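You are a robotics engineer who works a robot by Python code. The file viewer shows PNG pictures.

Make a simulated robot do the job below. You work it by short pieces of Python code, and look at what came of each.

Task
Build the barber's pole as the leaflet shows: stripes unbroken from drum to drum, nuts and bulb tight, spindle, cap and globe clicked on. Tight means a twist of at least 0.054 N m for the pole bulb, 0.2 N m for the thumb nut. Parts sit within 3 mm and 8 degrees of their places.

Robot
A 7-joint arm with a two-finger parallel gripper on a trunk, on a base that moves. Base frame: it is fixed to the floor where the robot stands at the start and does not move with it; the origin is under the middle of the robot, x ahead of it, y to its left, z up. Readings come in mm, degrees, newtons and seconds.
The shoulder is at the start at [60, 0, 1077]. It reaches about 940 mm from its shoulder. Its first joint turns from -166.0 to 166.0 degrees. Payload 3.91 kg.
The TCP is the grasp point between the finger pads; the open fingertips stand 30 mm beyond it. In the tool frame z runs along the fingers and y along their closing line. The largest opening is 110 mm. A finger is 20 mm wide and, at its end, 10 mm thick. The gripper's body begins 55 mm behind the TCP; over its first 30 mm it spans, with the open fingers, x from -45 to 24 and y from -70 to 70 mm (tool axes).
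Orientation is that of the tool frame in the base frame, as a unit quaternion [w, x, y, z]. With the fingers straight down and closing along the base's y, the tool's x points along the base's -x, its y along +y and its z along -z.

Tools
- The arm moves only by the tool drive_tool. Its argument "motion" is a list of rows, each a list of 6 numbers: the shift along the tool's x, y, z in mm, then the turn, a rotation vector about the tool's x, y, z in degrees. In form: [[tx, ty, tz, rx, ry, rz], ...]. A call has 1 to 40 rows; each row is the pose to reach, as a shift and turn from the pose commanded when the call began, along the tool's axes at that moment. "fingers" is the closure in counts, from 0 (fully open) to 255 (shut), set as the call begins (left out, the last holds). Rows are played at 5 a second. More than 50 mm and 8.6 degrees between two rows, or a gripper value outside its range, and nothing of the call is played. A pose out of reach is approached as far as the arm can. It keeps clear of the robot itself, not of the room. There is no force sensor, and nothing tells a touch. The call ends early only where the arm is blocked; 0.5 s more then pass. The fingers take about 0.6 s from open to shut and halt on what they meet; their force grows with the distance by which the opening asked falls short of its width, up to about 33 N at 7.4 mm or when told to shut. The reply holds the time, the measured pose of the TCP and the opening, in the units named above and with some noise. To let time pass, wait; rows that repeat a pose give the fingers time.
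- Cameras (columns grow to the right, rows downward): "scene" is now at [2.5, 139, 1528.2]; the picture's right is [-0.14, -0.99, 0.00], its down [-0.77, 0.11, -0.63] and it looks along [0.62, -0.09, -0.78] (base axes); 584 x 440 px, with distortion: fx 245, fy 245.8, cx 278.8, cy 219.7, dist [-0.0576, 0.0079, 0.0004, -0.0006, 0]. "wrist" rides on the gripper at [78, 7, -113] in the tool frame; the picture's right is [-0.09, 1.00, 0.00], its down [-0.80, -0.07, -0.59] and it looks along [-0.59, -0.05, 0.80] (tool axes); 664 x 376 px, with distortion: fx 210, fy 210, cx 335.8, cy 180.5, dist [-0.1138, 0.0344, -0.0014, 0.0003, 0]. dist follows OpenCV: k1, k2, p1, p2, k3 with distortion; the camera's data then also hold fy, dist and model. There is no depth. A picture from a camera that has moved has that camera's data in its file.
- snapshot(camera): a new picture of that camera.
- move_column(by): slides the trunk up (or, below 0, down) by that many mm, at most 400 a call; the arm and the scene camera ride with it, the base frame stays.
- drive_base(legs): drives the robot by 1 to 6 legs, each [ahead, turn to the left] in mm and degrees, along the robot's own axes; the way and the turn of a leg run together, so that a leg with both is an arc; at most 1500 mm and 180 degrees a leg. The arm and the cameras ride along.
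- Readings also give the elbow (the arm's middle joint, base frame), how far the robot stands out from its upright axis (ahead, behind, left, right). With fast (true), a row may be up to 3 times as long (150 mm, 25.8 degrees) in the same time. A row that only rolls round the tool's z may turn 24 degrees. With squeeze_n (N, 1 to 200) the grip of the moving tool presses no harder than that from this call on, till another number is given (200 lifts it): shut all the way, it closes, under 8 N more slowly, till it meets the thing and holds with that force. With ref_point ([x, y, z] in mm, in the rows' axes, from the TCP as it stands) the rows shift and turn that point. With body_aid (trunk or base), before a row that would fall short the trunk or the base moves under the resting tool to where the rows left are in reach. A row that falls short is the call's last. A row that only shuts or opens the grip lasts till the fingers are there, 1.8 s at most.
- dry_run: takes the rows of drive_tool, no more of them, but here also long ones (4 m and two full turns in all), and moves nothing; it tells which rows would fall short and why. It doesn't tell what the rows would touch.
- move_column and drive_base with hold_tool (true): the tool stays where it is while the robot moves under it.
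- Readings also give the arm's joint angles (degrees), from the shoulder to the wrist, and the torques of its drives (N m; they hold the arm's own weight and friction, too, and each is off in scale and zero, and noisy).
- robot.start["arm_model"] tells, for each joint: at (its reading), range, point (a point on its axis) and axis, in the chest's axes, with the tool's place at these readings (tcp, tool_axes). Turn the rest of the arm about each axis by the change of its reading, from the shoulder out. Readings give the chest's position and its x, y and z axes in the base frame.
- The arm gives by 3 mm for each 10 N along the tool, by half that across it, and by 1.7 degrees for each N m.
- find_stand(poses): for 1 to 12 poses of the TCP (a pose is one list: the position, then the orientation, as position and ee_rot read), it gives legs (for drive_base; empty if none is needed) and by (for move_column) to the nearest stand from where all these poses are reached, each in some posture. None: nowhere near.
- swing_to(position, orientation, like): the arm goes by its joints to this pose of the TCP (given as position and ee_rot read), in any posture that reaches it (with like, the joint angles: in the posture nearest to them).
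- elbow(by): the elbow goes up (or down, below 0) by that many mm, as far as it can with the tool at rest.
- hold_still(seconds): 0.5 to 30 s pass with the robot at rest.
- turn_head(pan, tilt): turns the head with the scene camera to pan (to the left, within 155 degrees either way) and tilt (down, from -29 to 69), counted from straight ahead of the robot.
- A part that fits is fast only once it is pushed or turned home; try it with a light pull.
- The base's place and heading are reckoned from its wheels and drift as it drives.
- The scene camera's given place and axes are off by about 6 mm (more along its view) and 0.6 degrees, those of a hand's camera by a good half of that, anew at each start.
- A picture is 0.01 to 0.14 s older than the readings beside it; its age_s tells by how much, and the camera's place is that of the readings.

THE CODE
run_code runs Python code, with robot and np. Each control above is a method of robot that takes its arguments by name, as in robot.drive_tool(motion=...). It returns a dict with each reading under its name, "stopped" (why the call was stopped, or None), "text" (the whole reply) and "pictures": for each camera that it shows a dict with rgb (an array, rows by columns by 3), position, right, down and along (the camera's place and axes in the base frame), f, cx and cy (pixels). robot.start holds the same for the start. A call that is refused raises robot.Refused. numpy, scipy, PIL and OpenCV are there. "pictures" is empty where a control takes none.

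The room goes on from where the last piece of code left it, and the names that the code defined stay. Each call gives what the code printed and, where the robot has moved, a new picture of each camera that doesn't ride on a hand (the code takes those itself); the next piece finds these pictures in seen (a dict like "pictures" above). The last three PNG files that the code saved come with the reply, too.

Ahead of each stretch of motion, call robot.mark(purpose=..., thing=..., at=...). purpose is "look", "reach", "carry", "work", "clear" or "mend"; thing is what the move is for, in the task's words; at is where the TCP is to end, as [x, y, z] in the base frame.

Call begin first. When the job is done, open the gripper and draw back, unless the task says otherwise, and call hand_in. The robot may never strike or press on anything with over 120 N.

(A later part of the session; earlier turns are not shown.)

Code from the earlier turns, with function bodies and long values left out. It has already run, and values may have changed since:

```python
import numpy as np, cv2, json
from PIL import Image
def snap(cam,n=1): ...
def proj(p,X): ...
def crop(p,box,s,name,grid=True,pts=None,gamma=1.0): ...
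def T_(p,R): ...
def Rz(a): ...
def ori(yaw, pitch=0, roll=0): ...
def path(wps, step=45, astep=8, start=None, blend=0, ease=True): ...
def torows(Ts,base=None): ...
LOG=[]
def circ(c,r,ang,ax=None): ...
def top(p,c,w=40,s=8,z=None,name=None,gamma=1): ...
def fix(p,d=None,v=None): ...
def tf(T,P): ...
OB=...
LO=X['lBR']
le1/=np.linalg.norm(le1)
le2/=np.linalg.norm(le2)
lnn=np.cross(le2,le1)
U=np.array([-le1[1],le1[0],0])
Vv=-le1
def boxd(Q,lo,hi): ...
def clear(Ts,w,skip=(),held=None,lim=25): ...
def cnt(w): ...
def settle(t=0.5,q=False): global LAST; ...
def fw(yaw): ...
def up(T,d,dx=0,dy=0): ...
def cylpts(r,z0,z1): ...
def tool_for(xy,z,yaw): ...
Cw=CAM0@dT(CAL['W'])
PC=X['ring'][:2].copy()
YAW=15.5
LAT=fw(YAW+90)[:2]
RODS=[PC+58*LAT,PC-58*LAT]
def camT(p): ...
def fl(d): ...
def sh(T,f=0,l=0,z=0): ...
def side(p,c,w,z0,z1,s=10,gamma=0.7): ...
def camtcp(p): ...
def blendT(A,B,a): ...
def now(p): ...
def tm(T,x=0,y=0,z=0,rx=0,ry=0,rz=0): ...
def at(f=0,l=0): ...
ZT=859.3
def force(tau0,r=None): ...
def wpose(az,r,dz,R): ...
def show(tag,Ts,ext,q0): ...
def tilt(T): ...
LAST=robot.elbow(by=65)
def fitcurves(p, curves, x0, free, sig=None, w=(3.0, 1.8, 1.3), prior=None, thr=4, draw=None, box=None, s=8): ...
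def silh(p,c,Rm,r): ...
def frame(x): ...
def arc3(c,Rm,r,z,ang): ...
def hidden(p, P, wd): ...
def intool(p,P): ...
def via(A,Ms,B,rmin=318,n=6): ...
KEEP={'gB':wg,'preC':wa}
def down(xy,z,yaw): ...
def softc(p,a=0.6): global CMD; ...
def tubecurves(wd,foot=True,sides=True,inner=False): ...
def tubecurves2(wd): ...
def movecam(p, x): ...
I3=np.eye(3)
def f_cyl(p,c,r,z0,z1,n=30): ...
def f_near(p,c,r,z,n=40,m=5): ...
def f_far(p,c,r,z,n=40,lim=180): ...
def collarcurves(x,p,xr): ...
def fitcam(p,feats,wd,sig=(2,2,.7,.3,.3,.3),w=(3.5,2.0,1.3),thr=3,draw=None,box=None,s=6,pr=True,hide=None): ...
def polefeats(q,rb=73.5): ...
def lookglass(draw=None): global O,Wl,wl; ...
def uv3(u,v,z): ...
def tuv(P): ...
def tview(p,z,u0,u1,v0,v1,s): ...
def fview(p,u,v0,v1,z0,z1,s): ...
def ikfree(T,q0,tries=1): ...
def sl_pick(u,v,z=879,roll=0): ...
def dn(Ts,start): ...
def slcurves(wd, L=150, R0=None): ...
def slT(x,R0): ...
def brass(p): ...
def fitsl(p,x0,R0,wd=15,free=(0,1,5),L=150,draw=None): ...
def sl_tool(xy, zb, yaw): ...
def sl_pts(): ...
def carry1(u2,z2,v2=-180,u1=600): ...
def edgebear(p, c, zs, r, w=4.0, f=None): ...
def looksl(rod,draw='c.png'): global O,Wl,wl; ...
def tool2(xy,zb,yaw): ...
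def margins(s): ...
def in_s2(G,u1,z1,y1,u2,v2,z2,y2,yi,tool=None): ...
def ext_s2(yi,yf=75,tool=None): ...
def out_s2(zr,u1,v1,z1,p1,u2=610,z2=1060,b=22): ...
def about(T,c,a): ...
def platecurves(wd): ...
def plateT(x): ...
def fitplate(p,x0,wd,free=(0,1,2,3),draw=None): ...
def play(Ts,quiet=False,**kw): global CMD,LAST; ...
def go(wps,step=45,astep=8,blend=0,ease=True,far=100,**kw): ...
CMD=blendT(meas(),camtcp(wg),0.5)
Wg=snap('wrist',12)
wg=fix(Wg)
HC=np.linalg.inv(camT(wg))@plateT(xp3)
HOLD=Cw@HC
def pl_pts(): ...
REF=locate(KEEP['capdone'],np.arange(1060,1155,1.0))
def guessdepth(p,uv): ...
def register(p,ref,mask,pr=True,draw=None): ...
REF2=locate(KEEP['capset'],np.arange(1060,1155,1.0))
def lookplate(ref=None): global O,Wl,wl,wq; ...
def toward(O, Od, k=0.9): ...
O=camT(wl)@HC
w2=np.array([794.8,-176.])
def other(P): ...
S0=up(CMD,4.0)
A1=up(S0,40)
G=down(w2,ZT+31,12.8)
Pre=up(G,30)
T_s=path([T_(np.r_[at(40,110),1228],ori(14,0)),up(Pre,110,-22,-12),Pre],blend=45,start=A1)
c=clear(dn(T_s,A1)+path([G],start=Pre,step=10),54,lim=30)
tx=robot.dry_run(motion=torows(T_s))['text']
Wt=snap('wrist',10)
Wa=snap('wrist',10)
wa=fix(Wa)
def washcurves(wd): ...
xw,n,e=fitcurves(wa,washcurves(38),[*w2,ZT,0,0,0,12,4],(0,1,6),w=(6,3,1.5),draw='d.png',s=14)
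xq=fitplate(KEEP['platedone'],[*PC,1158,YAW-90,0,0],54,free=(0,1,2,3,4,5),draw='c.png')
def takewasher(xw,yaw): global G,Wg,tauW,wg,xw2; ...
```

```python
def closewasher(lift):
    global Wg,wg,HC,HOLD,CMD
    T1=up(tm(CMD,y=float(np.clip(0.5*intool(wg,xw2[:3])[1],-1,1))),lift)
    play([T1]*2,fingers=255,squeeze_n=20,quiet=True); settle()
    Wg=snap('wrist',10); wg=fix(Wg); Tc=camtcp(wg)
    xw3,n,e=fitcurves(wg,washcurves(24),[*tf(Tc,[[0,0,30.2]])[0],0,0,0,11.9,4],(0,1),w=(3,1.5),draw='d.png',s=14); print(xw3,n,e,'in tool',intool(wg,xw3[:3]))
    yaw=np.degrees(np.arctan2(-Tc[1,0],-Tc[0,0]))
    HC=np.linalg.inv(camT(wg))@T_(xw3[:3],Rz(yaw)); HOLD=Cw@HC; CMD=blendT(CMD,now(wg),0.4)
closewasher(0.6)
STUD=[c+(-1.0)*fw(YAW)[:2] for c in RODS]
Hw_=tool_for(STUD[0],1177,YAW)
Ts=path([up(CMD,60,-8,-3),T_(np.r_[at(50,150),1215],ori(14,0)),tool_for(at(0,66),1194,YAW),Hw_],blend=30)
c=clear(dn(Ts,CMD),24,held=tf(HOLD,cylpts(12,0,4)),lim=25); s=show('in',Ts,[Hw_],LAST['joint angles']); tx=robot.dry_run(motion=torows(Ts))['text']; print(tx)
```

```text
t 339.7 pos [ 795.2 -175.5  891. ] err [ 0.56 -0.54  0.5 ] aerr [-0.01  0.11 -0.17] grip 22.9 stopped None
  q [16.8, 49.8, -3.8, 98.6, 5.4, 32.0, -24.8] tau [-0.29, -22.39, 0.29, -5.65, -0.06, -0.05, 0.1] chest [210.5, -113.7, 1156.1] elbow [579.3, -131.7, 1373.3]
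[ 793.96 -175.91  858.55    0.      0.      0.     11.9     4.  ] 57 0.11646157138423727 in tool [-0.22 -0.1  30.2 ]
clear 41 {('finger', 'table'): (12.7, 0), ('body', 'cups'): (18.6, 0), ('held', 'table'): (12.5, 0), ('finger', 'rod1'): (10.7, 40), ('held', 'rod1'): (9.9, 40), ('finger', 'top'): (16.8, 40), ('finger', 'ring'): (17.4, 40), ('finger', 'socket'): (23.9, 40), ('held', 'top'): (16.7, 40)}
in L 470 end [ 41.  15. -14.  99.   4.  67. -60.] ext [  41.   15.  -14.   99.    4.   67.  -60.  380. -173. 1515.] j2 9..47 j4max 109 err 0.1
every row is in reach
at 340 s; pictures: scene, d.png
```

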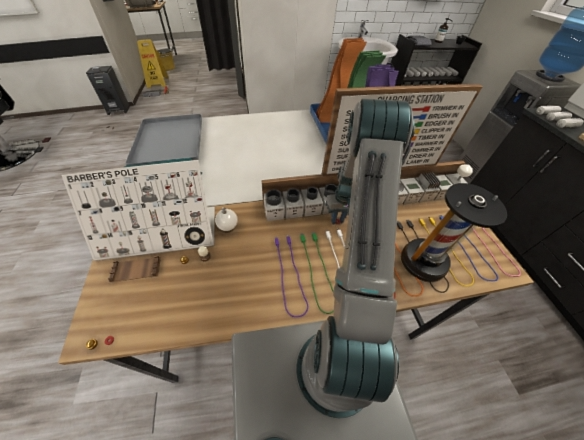

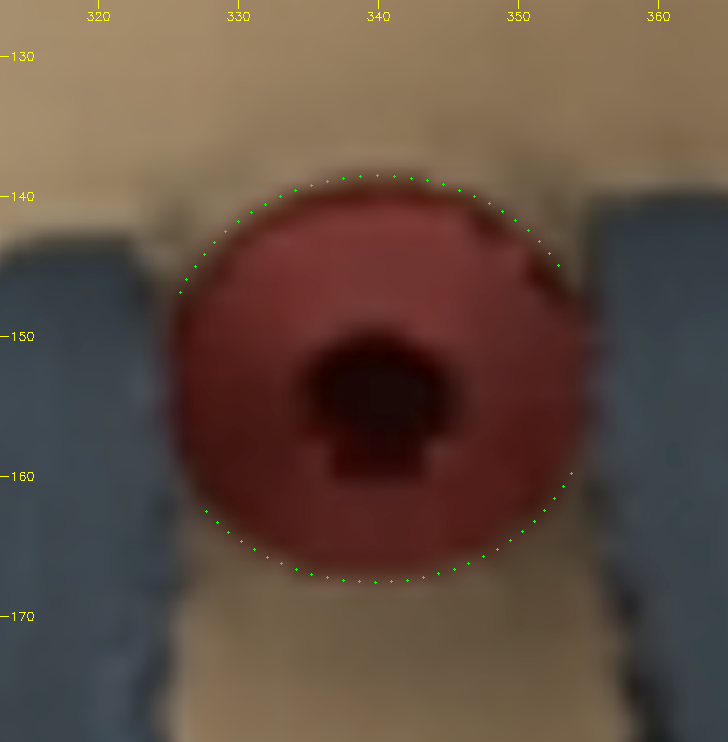

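```python
ZP=1158.1; PLC=at(-1,0); PLY=15.2; STUD=[PLC+s_*58*fw(PLY+90)[:2] for s_ in(1,-1)]
pd=KEEP['platedone']; xq,n,e=fitcurves(pd,platecurves(54),[*PLC,ZP,YAW-90,0,0,73.8,58],(0,1,2,3),w=(3,2,1.3)); print(xq,fl(xq[:2]-PC))
for r_,z_ in ((12.2,1172.5),(8.3,1172.5)):
    def sc(x,p,xr):
        c,Rm=frame(x); P,T=arc3(c,Rm,x[6],0,np.arange(0,360,6.)); return [(P,T,np.ones(60,bool))]
    xs_,n,e=fitcurves(pd,sc,[*xq[:2],z_,0,0,0,r_],(2,6),w=(2,1.3)); xs2,n2,e2=fitcurves(pd,sc,xs_,(0,1,6),w=(1.3,)); print('socket',xs_[2]-xq[2],xs_[6],e,fl(xs2[:2]-xq[:2]),e2)
for k in (0,1):
    c=xq[:2]+(1,-1)[k]*58*fw(xq[3]+180)[:2]
    x_,n,e=fitcurves(pd,lambda x,p,xr:[(*arc3(np.array(x[:3]),I3,x[6],0,np.degrees(np.arctan2(*(c-p['position'][:2])[::-1]))+np.linspace(-85,85,30)),np.ones(30,bool))],[*c,1171,0,0,0,3.5],(0,1),w=(2,1.3)); print('stud',k,fl(x_[:2]-c),e)
robot.mark(purpose='carry',thing='washer',at=[float(v) for v in tool_for(STUD[0],ZP+1,YAW)[:3,3]])
r=play(Ts,quiet=True); settle(); tau0=LAST['joint torques']
Wl=snap('wrist',12); wl=fix(Wl)
Image.fromarray(Wl['rgb']).resize((1328,752)).save('w.png')
```

```text
[ 636.23 -465.43 1158.01  -74.77    0.      0.     73.8    58.  ] [-1.4  -1.53]
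socket 14.21504480393196 12.087849729354089 0.19115744094575246 [-0.    0.16] 0.14529946192334312
socket 14.734387188108713 8.13849043169572 0.19944000998995537 [0.03 0.16] 0.15593360267645423
stud 0 [-0.01  0.53] 0.1199809688977293
stud 1 [0.05 1.17] 0.20859430983306482
t 343.3 pos [ 619.7 -405.7 1208.5] err [-0.87  2.22  1.3 ] aerr [-0.02 -0.07  0.01] grip 22.9 stopped None
  q [41.0, 14.3, -13.9, 99.1, 3.7, 67.2, -59.8] tau [-0.3, -14.89, 0.26, -8.23, -0.02, -0.05, 0.12] chest [210.5, -113.7, 1156.1] elbow [377.2, -172.1, 1515.8]
at 343 s; pictures: scene, w.png
```

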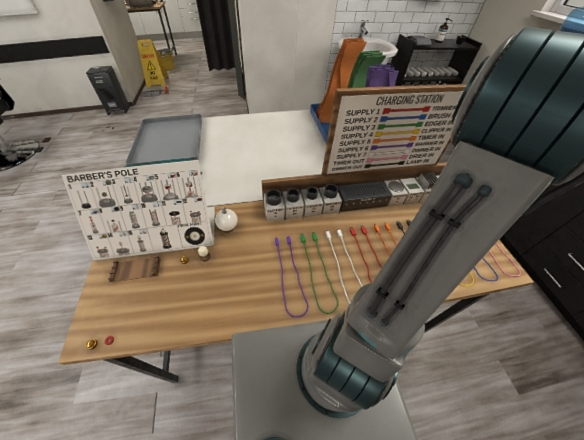

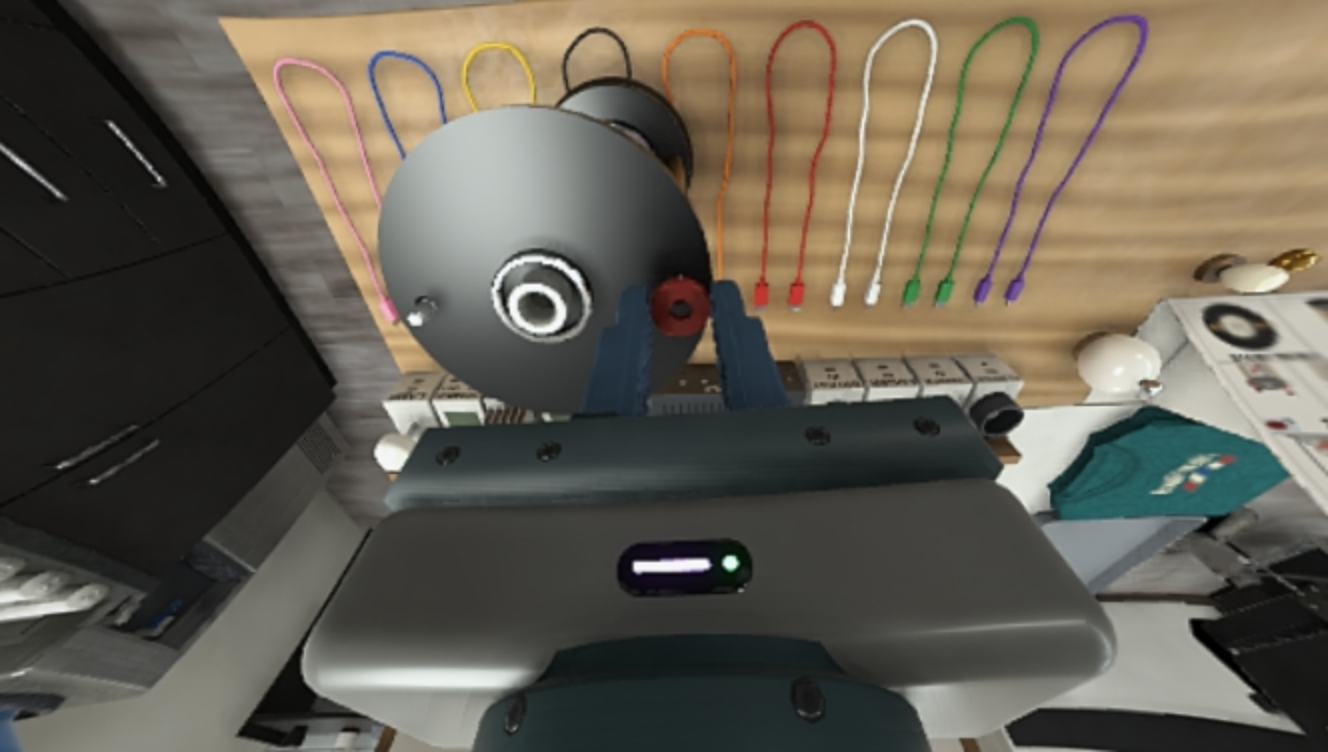

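```python
STUD=[PLC+s_*58*fw(PLY+90)[:2]+0.45*LAT for s_ in(1,-1)]
def topcurves(wd,rh=16,socket=True):
  def curves(x,p,xr):
    c,Rm=frame(x); xm=x if xr is None else xr; out=[]
    d=p['position'][:2]-np.array(xm[:2]); a0=np.degrees(np.arctan2(d[1],d[0])); D=np.linalg.norm(d); ha=np.degrees(np.arccos(min(73.8/D,1)))+22
    out.append((*arc3(c,Rm,73.8,0,a0+np.linspace(ha,360-ha,110)),np.ones(110,bool)))
    if socket:
        out.append((*arc3(c,Rm,12.1,14.4,np.arange(0,360,8.)),np.ones(45,bool))); out.append((*arc3(c,Rm,8.15,14.5,np.arange(0,360,10.)),np.ones(36,bool)))
    if xr is None:
        def behind(P):
            Q=tf(np.linalg.inv(camtcp(p)),P); o=Cw[:3,3]; h=np.zeros(len(P),bool)
            for zt in (8,18,30,36):
                t=(zt-o[2])/(Q[:,2]-o[2]); S_=o+(Q-o)*t[:,None]; h|=(np.hypot(S_[:,0],S_[:,1])<rh)&(t<1.02)
            return h
        out=[(P,T,m&~hidden(p,P,wd)&~behind(P)) for P,T,m in out]
    return out
  return curves
def topcam(p,wd,draw=None,pr=True,**kw):
    p=fix(p); xt,n,e=fitcurves(p,topcurves(wd,**kw),[*PLC,ZP,0,0,0],(0,1,2),w=(5,2.5,1.3),draw=draw,s=5)
    dl=np.r_[PLC,ZP]-xt[:3]
    if pr: print('camera shift',fl(dl[:2]),round(dl[2],2),n,round(e,2))
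    assert np.abs(dl).max()<7
    return movecam(p,np.r_[dl,0,0,0])
def lookstud(k,wd=24,draw='d.png',n=12):
    global Wl,wl,O
    Wl=snap('wrist',n); wl=topcam(Wl,wd,draw=draw); O=camT(wl)@HC
    print('held off stud',fl(O[:2,3]-STUD[k]),'z %.2f'%O[2,3],'tilt',np.degrees(fl(O[:2,2])),'force',force(tau0))
lookstud(0)
xw4,n,e=fitcurves(wl,washcurves(24),[*O[:3,3],0,0,0,11.9,4],(0,1),w=(2,1.3)); print('refit',fl(xw4[:2]-STUD[0]),n,e)
crop(Wl,(315,125,365,175),16,'c.png',gamma=0.6,pts=proj(wl,circ([*STUD[0],1171],3.6,np.arange(0,360,30))));
```

```text
camera shift [0.99 0.22] 0.08 140 0.2
held off stud [0.17 1.1 ] z 1178.24 tilt [-0.09 -0.04] force [0. 0. 0.]
refit [0.26 0.89] 52 0.25285636597651023
at 343 s; pictures: d.png, c.png
```

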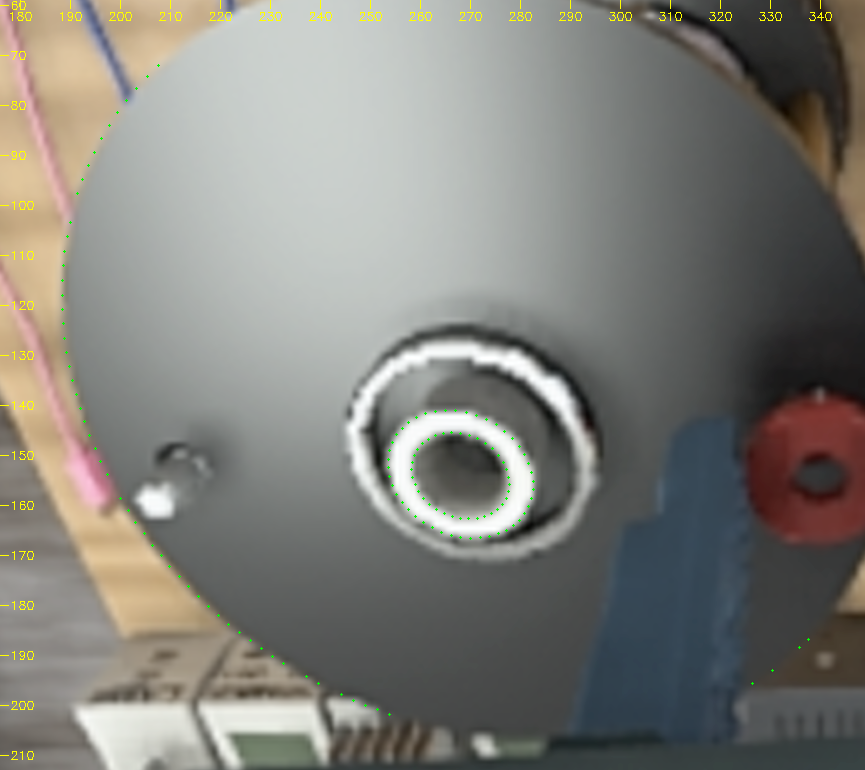

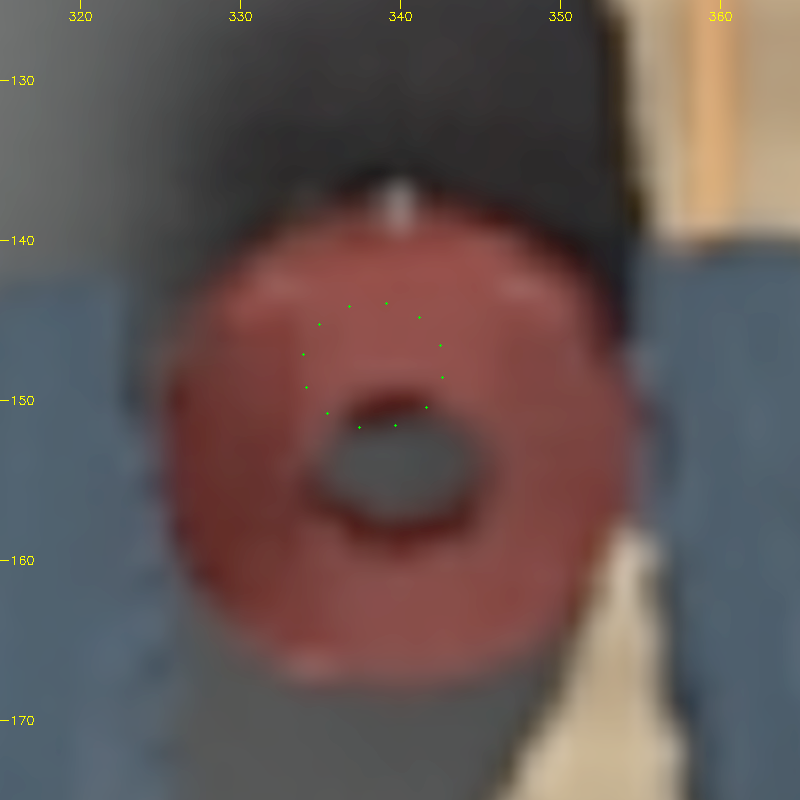

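```python
robot.mark(purpose='carry',thing='red washer',at=[float(STUD[0][0]),float(STUD[0][1]),1190.0])
T1=sh(CMD,-0.15,-0.8,-4); T2=sh(CMD,-0.15,-0.8,-9.5)
play([T1,T2,T2],quiet=True); settle(); lookstud(0)
crop(Wl,(250,100,430,260),5,'e.png')
```

```text
t 344.5 pos [ 620.3 -408.  1197.9] err [-0.34  0.73  0.2 ] aerr [-0.02 -0.07  0.01] grip 22.9 stopped None
  q [41.2, 14.9, -13.9, 99.9, 3.9, 65.7, -60.1] tau [-0.28, -14.97, 0.33, -8.42, -0.07, -0.08, 0.11] chest [210.5, -113.7, 1156.1] elbow [379.2, -175.0, 1512.0]
camera shift [-0.19  1.  ] 0.47 139 0.19
held off stud [-0.06 -0.52] z 1168.28 tilt [-0.05 -0.09] force [ 0.1  -0.19  0.25]
at 345 s; pictures: scene, d.png, e.png
```

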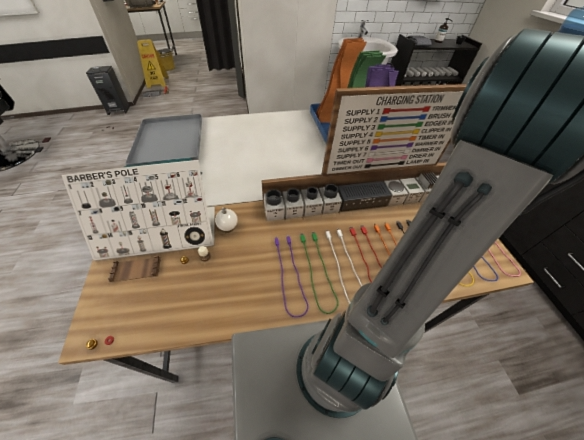

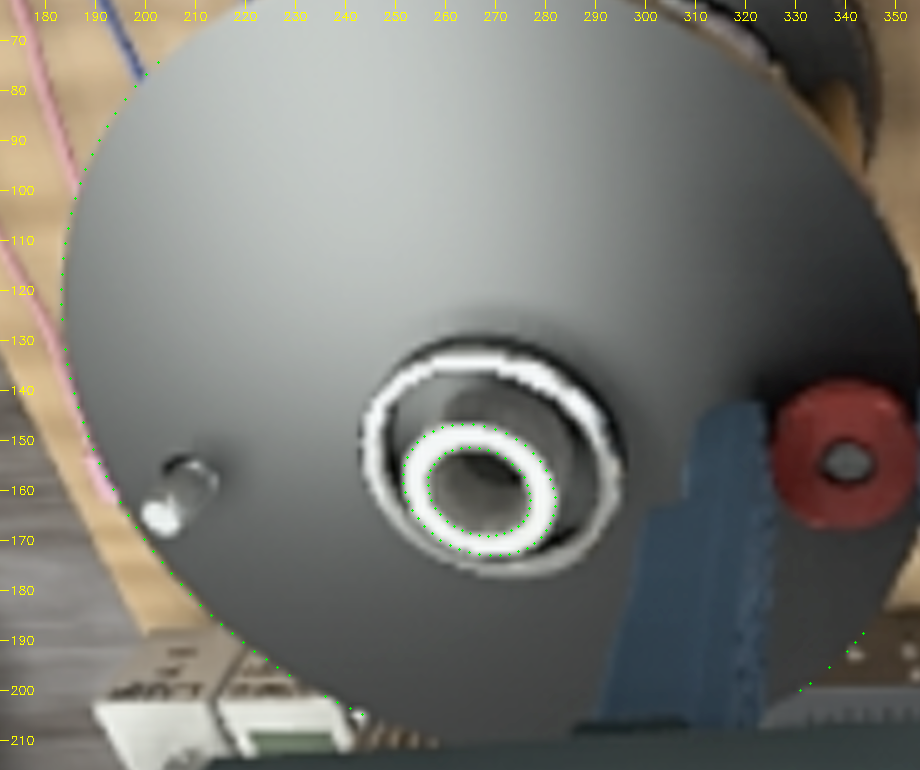

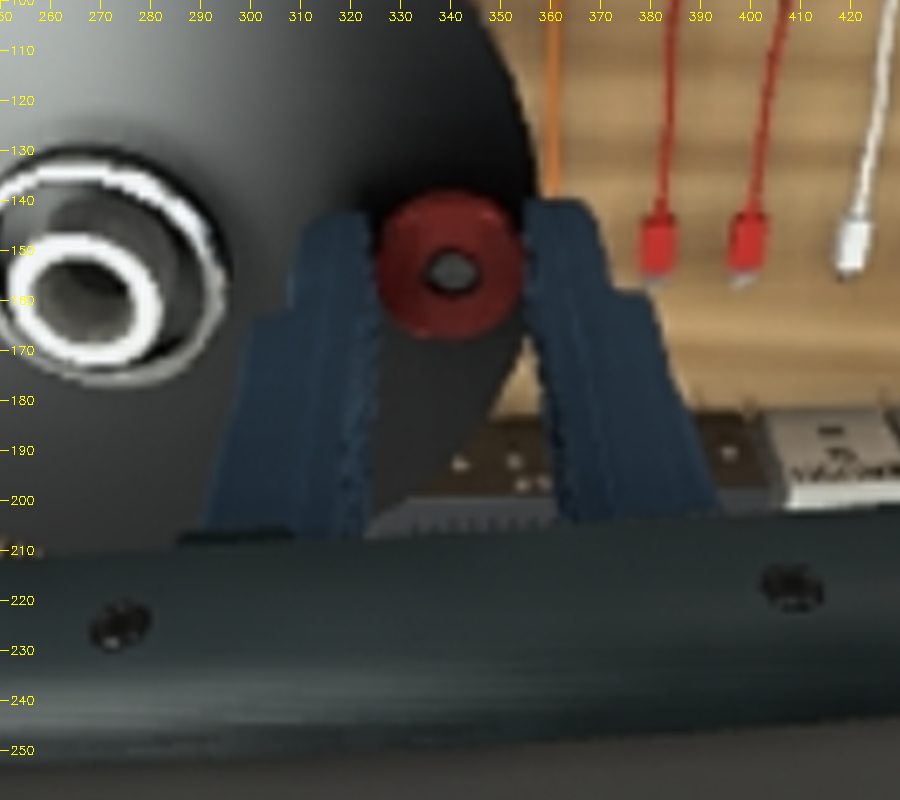

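```python
T1=sh(CMD,0,0.2,-5); T2=sh(CMD,0,0.3,-9.2)
play([T1,T2,T2],quiet=True); settle(); lookstud(0)
crop(Wl,(250,100,430,260),5,'e.png')
```

```text
t 345.7 pos [ 621.  -407.5 1190.4] err [0.44 0.94 1.9 ] aerr [-0.15  0.02  0.02] grip 22.9 stopped None
  q [41.0, 15.3, -13.9, 100.8, 3.8, 64.4, -59.9] tau [-1.38, -14.45, 1.45, -8.13, 0.46, -0.29, 0.1] chest [210.1, -113.8, 1156.1] elbow [382.4, -178.9, 1510.6]
camera shift [0.48 0.69] 0.31 133 0.19
held off stud [0.58 0.24] z 1160.25 tilt [-0.06  0.08] force [ 2.65  0.47 -1.05]
at 346 s; pictures: scene, d.png, e.png
```

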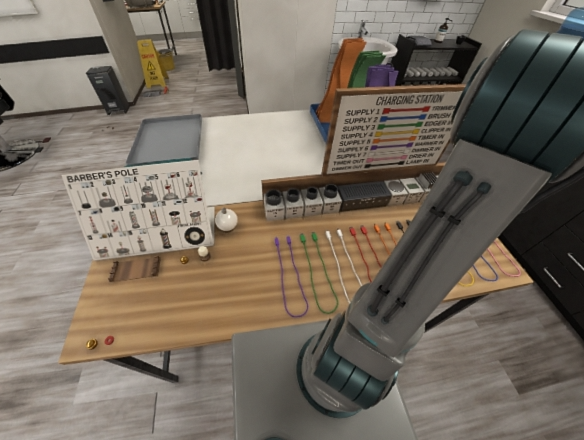

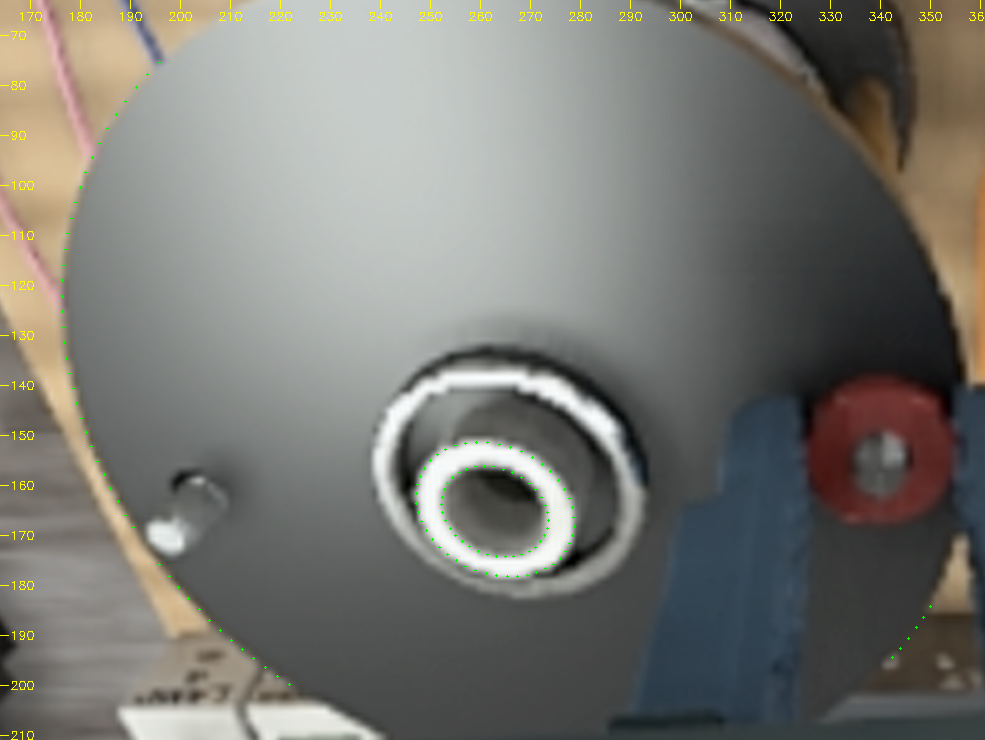

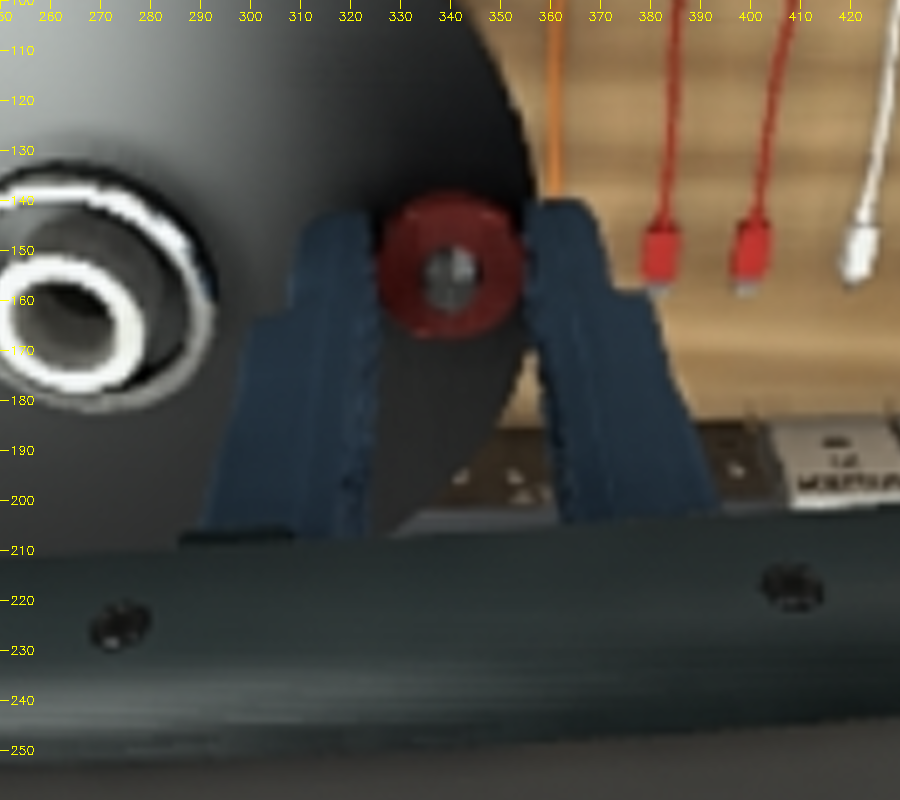

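```python
print(G, np.degrees(np.arctan2(-G[1,0],-G[0,0])), xw2)
for c,r in LOG[-12:]: print(np.round(c[:3,3]),r['joint angles'],r['t'])
w1=np.array([317.5,503.])
q0=LAST['joint angles']
A=up(CMD,40)
for yw in (60,75,90):
  for rm in (330,345):
    Gn=down(w1,ZT+31,yw); Pre=up(Gn,30)
    M0=down(at(-10,150),1228,YAW+8)
    Ts=[A,M0]+via(M0,[wpose(35,rm+40,120,ori((yw+YAW)/2,0))],up(Gn,70),rmin=rm)+[Pre]
    show((yw,rm),dn(Ts,CMD),[Gn],q0); clear(dn(Ts,CMD)[4:]+[Gn],38,skip=('table',))
```

```text
[[  -0.98   -0.22    0.    794.77]
 [  -0.22    0.98    0.   -175.54]
 [   0.      0.     -1.    889.9 ]
 [   0.      0.      0.      1.  ]] 12.800000000000002 [ 793.42 -174.87  859.3     0.      0.      0.     11.88    4.  ]
[ 633. -463. 1222.] [45.2, 20.9, -15.0, 87.9, 5.8, 71.5, -64.7] 325.0
[ 634. -463. 1213.] [45.3, 21.3, -14.9, 88.7, 6.0, 70.3, -64.9] 326.8
[ 634. -463. 1195.] [45.4, 22.3, -14.7, 90.1, 6.3, 68.3, -65.3] 329.0
[ 634. -463. 1190.] [45.4, 22.5, -14.7, 90.5, 6.3, 67.7, -65.3] 330.3
[ 634. -463. 1186.] [45.4, 22.6, -14.7, 90.5, 6.3, 67.7, -65.3] 331.3
[ 634. -463. 1230.] [45.4, 21.0, -15.0, 86.1, 5.8, 73.4, -64.9] 333.2
[ 795. -176.  920.] [16.8, 46.4, -3.9, 99.1, 5.1, 34.6, -25.2] 336.1
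[ 795. -176.  890.] [16.8, 49.8, -3.8, 98.4, 5.4, 32.2, -24.8] 337.5
[ 795. -175.  890.] [16.8, 49.8, -3.8, 98.6, 5.4, 32.0, -24.8] 339.2
[ 621. -408. 1207.] [41.0, 14.3, -13.9, 99.1, 3.6, 67.2, -59.8] 342.8
[ 621. -409. 1198.] [41.2, 15.0, -13.9, 100.0, 3.9, 65.7, -60.1] 344.0
[ 621. -408. 1188.] [41.0, 15.3, -13.9, 100.8, 3.9, 64.4, -59.9] 345.2
(60, 330) L 1135 end [-60.  57.  22.  81. -25.  48.  42.] ext [ -61.   60.   21.   80.  -26.   45.   42.  360.  234. 1318.] j2 2..60 j4max 128 err 0.0
clear 94 {('finger', 'nut1'): (6.5, 93)}
(60, 345) L 1141 end [-61.  57.  21.  81. -24.  47.  41.] ext [ -61.   60.   20.   80.  -25.   45.   42.  358.  234. 1319.] j2 2..60 j4max 125 err 0.0
clear 94 {('finger', 'nut1'): (6.5, 93)}
(75, 330) L 1135 end [-59.  57.  24.  81. -27.  48.  28.] ext [ -60.   60.   23.   80.  -28.   46.   29.  365.  233. 1316.] j2 2..60 j4max 128 err 0.0
clear 94 {('finger', 'nut1'): (13.7, 93)}
(75, 345) L 1141 end [-60.  57.  23.  81. -26.  48.  28.] ext [ -60.   60.   22.   80.  -27.   45.   28.  363.  233. 1317.] j2 2..60 j4max 125 err 0.0
clear 94 {('finger', 'nut1'): (13.7, 93)}
(90, 330) L 1135 end [-58.  57.  25.  81. -29.  48.  14.] ext [ -59.   60.   24.   80.  -30.   46.   15.  370.  233. 1315.] j2 2..60 j4max 128 err 0.0
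clear 94 {('finger', 'nut1'): (19.3, 93)}
(90, 345) L 1141 end [-59.  57.  25.  81. -28.  48.  14.] ext [ -59.   60.   24.   80.  -29.   46.   15.  368.  233. 1315.] j2 2..60 j4max 125 err 0.0
clear 94 {('finger', 'nut1'): (19.3, 93)}
at 346 s; pictures: none, as the robot has not moved
```

```python
robot.mark(purpose='clear',thing='red washer',at=[float(v) for v in up(CMD,40)[:3,3]])
play([CMD]*2,fingers=cnt(38),quiet=True)
yw=75; Gn=down(w1,ZT+31,yw); Pre=up(Gn,30)
robot.mark(purpose='reach',thing='second red washer',at=[float(v) for v in Gn[:3,3]])
A=up(CMD,36); M0=down(at(-10,150),1226,YAW+8)
Ts=[A,M0]+via(M0,[wpose(35,370,120,ori((yw+YAW)/2,0))],up(Gn,70),rmin=330)+[Pre]
P=path(Ts,step=45,astep=8,blend=25)
clear(dn(P,CMD)[2:],38,skip=('table',),lim=20)
d=robot.dry_run(motion=torows(P)); print(len(P),d['text'][:300])
play(P,quiet=True); settle()
Wa=snap('wrist',10); wa=fix(Wa); print('cam err',camtcp(wa)[:3,3]-Pre[:3,3])
Image.fromarray(Wa['rgb']).resize((1328,752),Image.BICUBIC).save('w.png')
top(wa,[*w1,ZT+4],w=70,s=6,name='t.png')
```

```text
clear 92 {('finger', 'rod1'): (15.4, 0), ('finger', 'nut1'): (16.4, 91)}
27 every row is in reach
t 353.4 pos [316.5 505.8 923. ] err [-1.   2.8  2.7] aerr [ 0.25  0.05 -0.11] grip 38.0 stopped None
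  q [-59.9, 56.8, 23.1, 79.9, -26.0, 48.4, 27.7] tau [-0.27, -25.11, 4.16, -6.38, -0.04, -0.05, 0.14] chest [210.4, -113.3, 1156.1] elbow [364.6, 222.0, 1335.0]
cam err [-1.56  1.92  2.39]
at 353 s; pictures: scene, w.png, t.png
```

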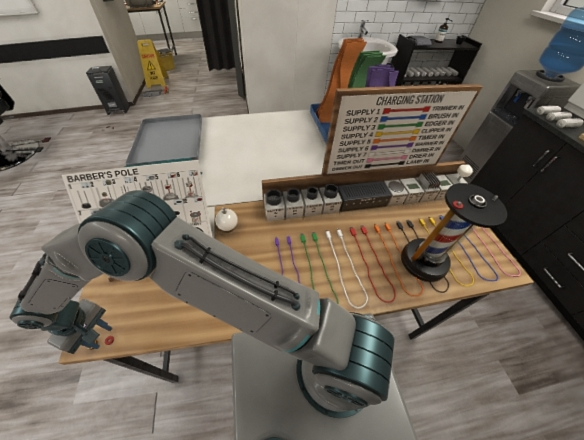

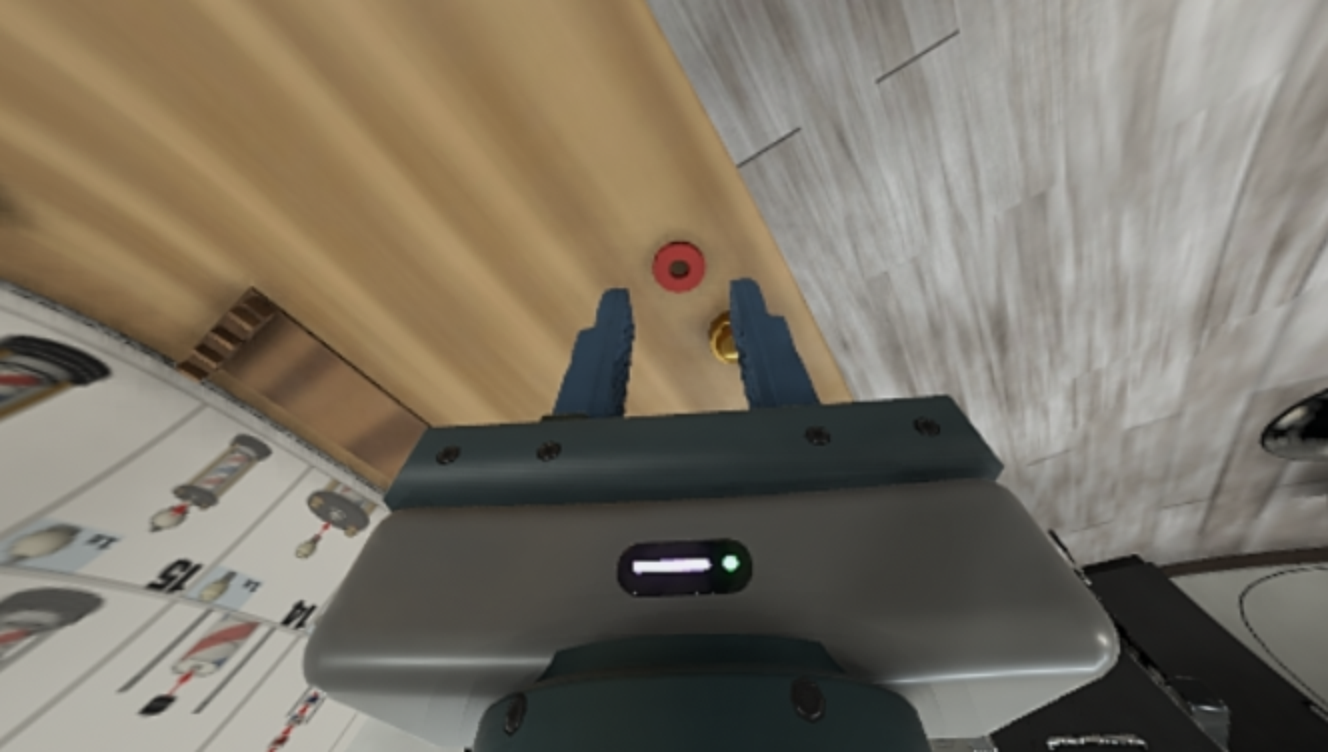

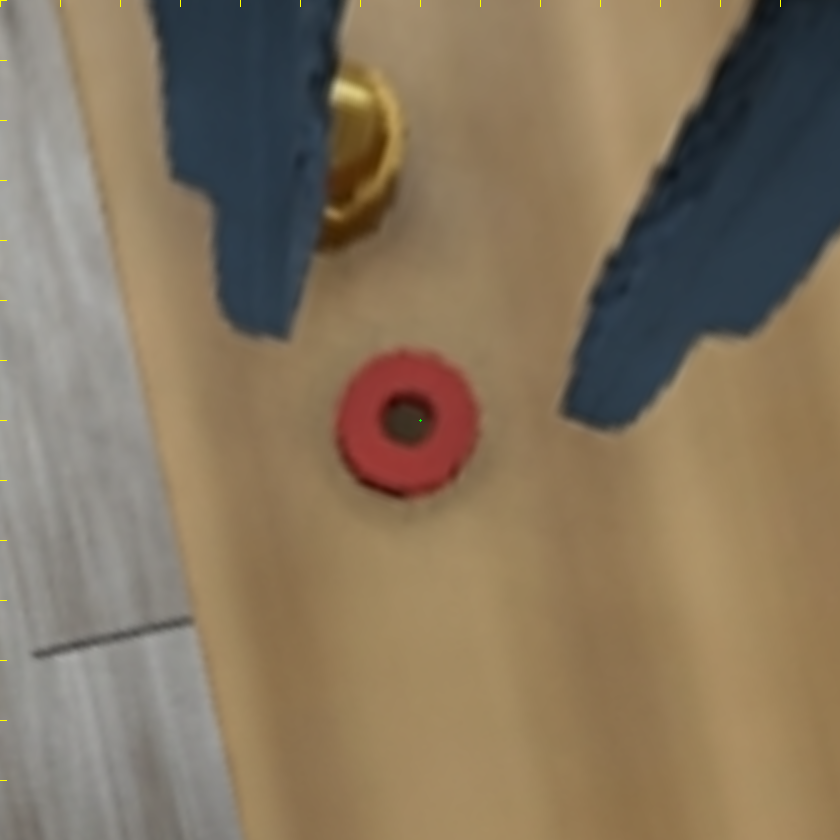

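```python
KEEP['prew1']=Wa
xw,n,e=fitcurves(wa,washcurves(38),[315.4,502.6,ZT,0,0,0,11.9,4],(0,1,6),w=(3,1.5),draw='c.png',s=14); print(xw,n,e)
xw[6]=11.9
takewasher(xw,yw)
Image.fromarray(Wg['rgb']).resize((1328,752),Image.BICUBIC).save('w.png')
```

```text
[315.45 503.02 859.3    0.     0.     0.    11.85   4.  ] 80 0.15005120928677093
t 354.9 pos [315.9 502.3 890.7] err [ 0.45 -0.72  0.8 ] aerr [ 0.25  0.05 -0.11] grip 38.0 stopped None
  q [-60.5, 59.7, 21.9, 79.9, -26.9, 45.4, 28.2] tau [-0.25, -25.44, 4.09, -6.34, -0.01, -0.09, 0.12] chest [210.4, -113.3, 1156.1] elbow [361.0, 231.7, 1317.7]
cam err [1.18 0.76 0.95] force [ 0.02 -0.1   0.47]
[315.93 504.3  859.3    0.     0.     0.    11.9    4.  ] 79 0.189661519427178 in tool [-0.21  0.79 31.55]
at 355 s; pictures: scene, c.png, d.png, w.png
```

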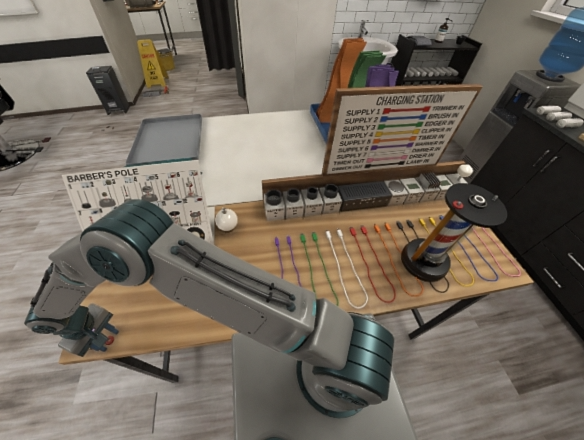

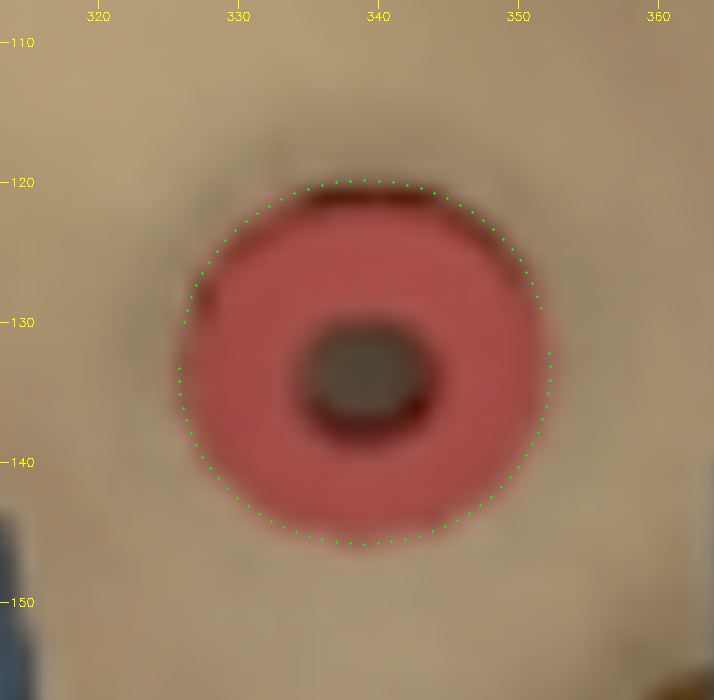

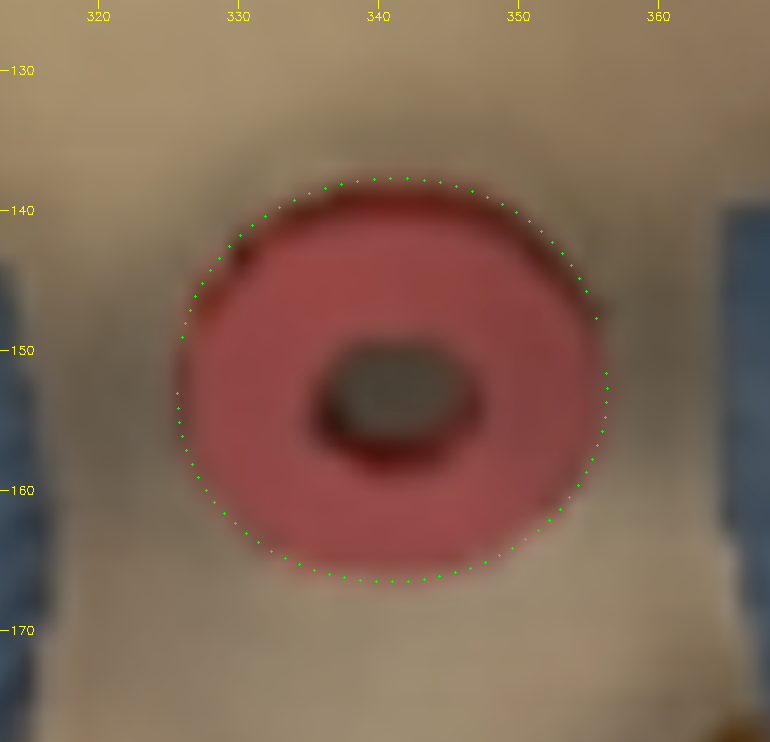

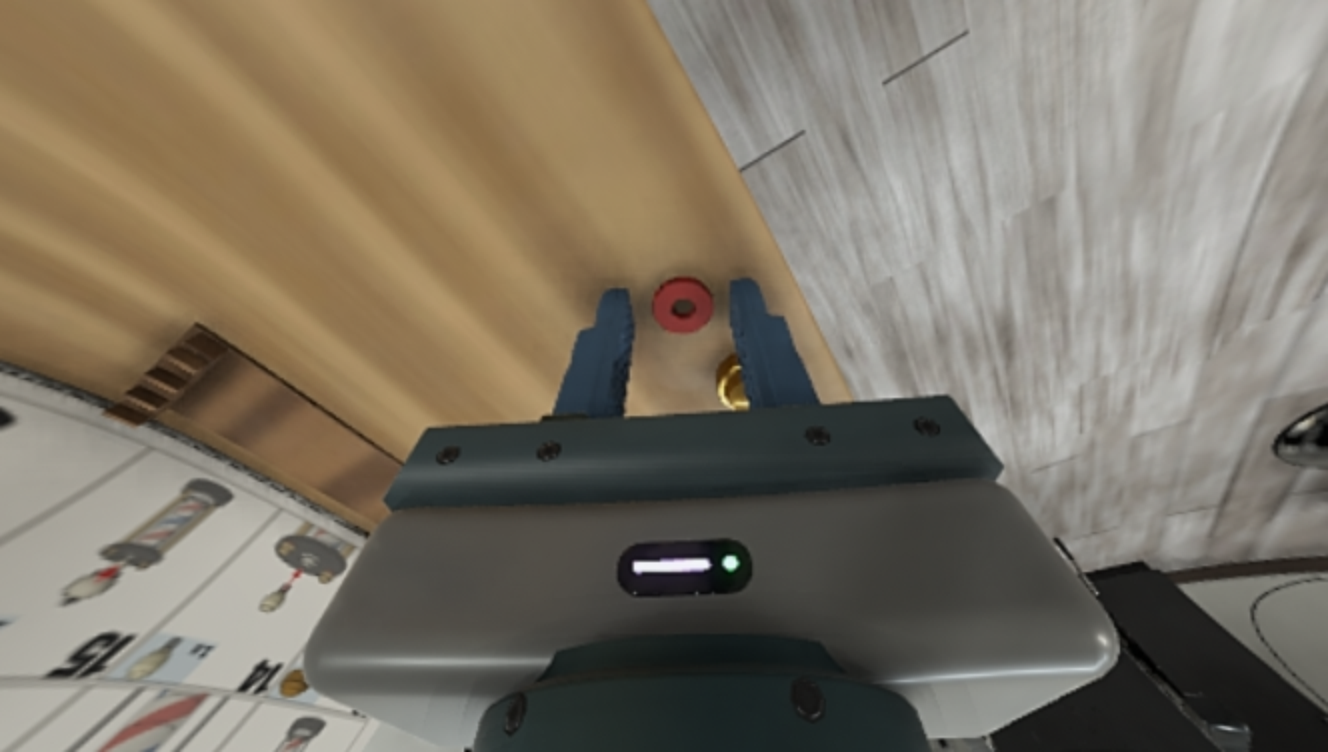

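```python
closewasher(-0.9); print(force(tauW))
print(HOLD)
```

```text
t 356.6 pos [315.8 502.3 890.3] err [ 0.73 -0.82  1.3 ] aerr [ 0.09  0.07 -0.11] grip 23.3 stopped None
  q [-60.6, 59.7, 21.9, 79.8, -26.9, 45.4, 28.2] tau [-0.48, -24.69, 4.0, -6.11, 0.01, -0.07, 0.11] chest [210.4, -113.4, 1156.1] elbow [361.0, 231.7, 1317.7]
[316.75 504.13 860.29   0.     0.     0.    11.9    4.  ] 50 0.17105941154315885 in tool [-0.31 -0.04 30.2 ]
[-0.18  0.   -0.75]
[[-1.    0.   -0.   -0.31]
 [ 0.    1.   -0.   -0.04]
 [ 0.   -0.   -1.   30.2 ]
 [ 0.    0.    0.    1.  ]]
at 357 s; pictures: scene, d.png
```

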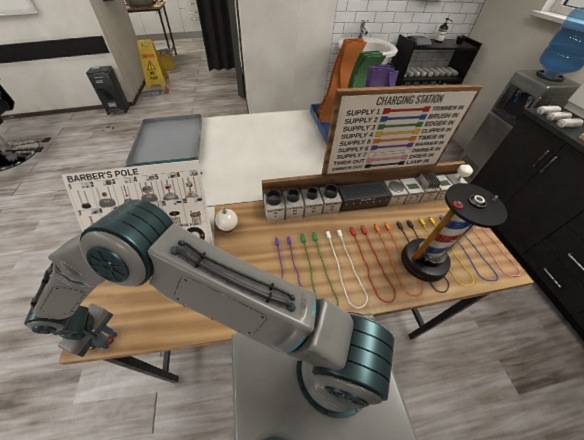

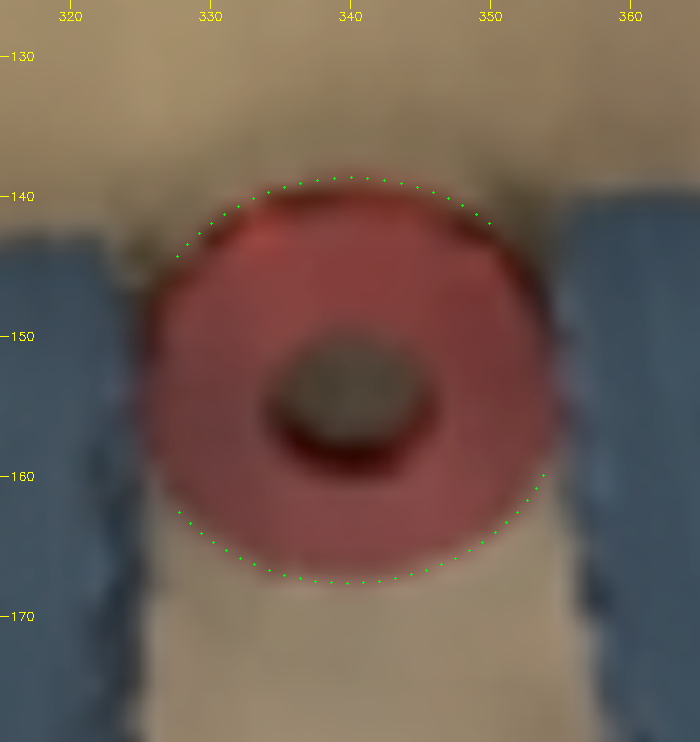

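```python
OB['wash0']=(STUD[0][0],STUD[0][1],12,1160,1164.5)
robot.mark(purpose='carry',thing='second red washer',at=[float(STUD[1][0]),float(STUD[1][1]),1190.0])
E=tool_for(STUD[1],1178.5,YAW)
A=up(CMD,70); M0=down(at(-12,140),1226,YAW+8)
Ts=[A]+via(A,[wpose(35,370,120,ori((yw+YAW)/2,0))],M0,rmin=330)+[up(E,17),E]
P=path(Ts,step=42,astep=8,blend=25)
clear(dn(P,CMD)[4:],24,skip=('table',),held=np.array([[0,0,30.],[12,0,30],[-12,0,30]]),lim=20)
s=show('c',dn(P,CMD),[up(E,-18)],LAST['joint angles'])
d=robot.dry_run(motion=torows(P)); print(len(P),d['text'][:300])
play(P,quiet=True); settle(); tau0=LAST['joint torques']
lookstud(1)
crop(Wl,(250,100,430,260),5,'e.png')
```

```text
clear 101 {('finger', 'socket'): (18.5, 97), ('finger', 'rod2'): (11.5, 100), ('finger', 'top'): (18.4, 100), ('finger', 'ring'): (17.9, 100), ('held', 'rod2'): (8.7, 100), ('held', 'top'): (18.4, 100)}
c L 1242 end [ 49.  30. -16.  76.   8.  75. -69.] ext [  49.   31.  -16.   78.    9.   72.  -69.  442. -245. 1465.] j2 3..59 j4max 128 err 0.0
32 every row is in reach
t 364.0 pos [ 654.  -519.  1209.5] err [3.1  0.43 0.8 ] aerr [-0.09 -0.22  0.24] grip 23.3 stopped None
  q [50.0, 29.9, -14.1, 75.6, 7.4, 75.1, -68.2] tau [-0.36, -20.4, -0.29, -8.43, -0.03, -0.01, 0.1] chest [210.5, -113.8, 1156.6] elbow [434.4, -244.3, 1468.2]
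camera shift [1.6  0.81] 0.65 145 0.19
held off stud [ 3.89 -0.49] z 1179.66 tilt [-0.09 -0.06] force [0. 0. 0.]
at 364 s; pictures: scene, d.png, e.png
```

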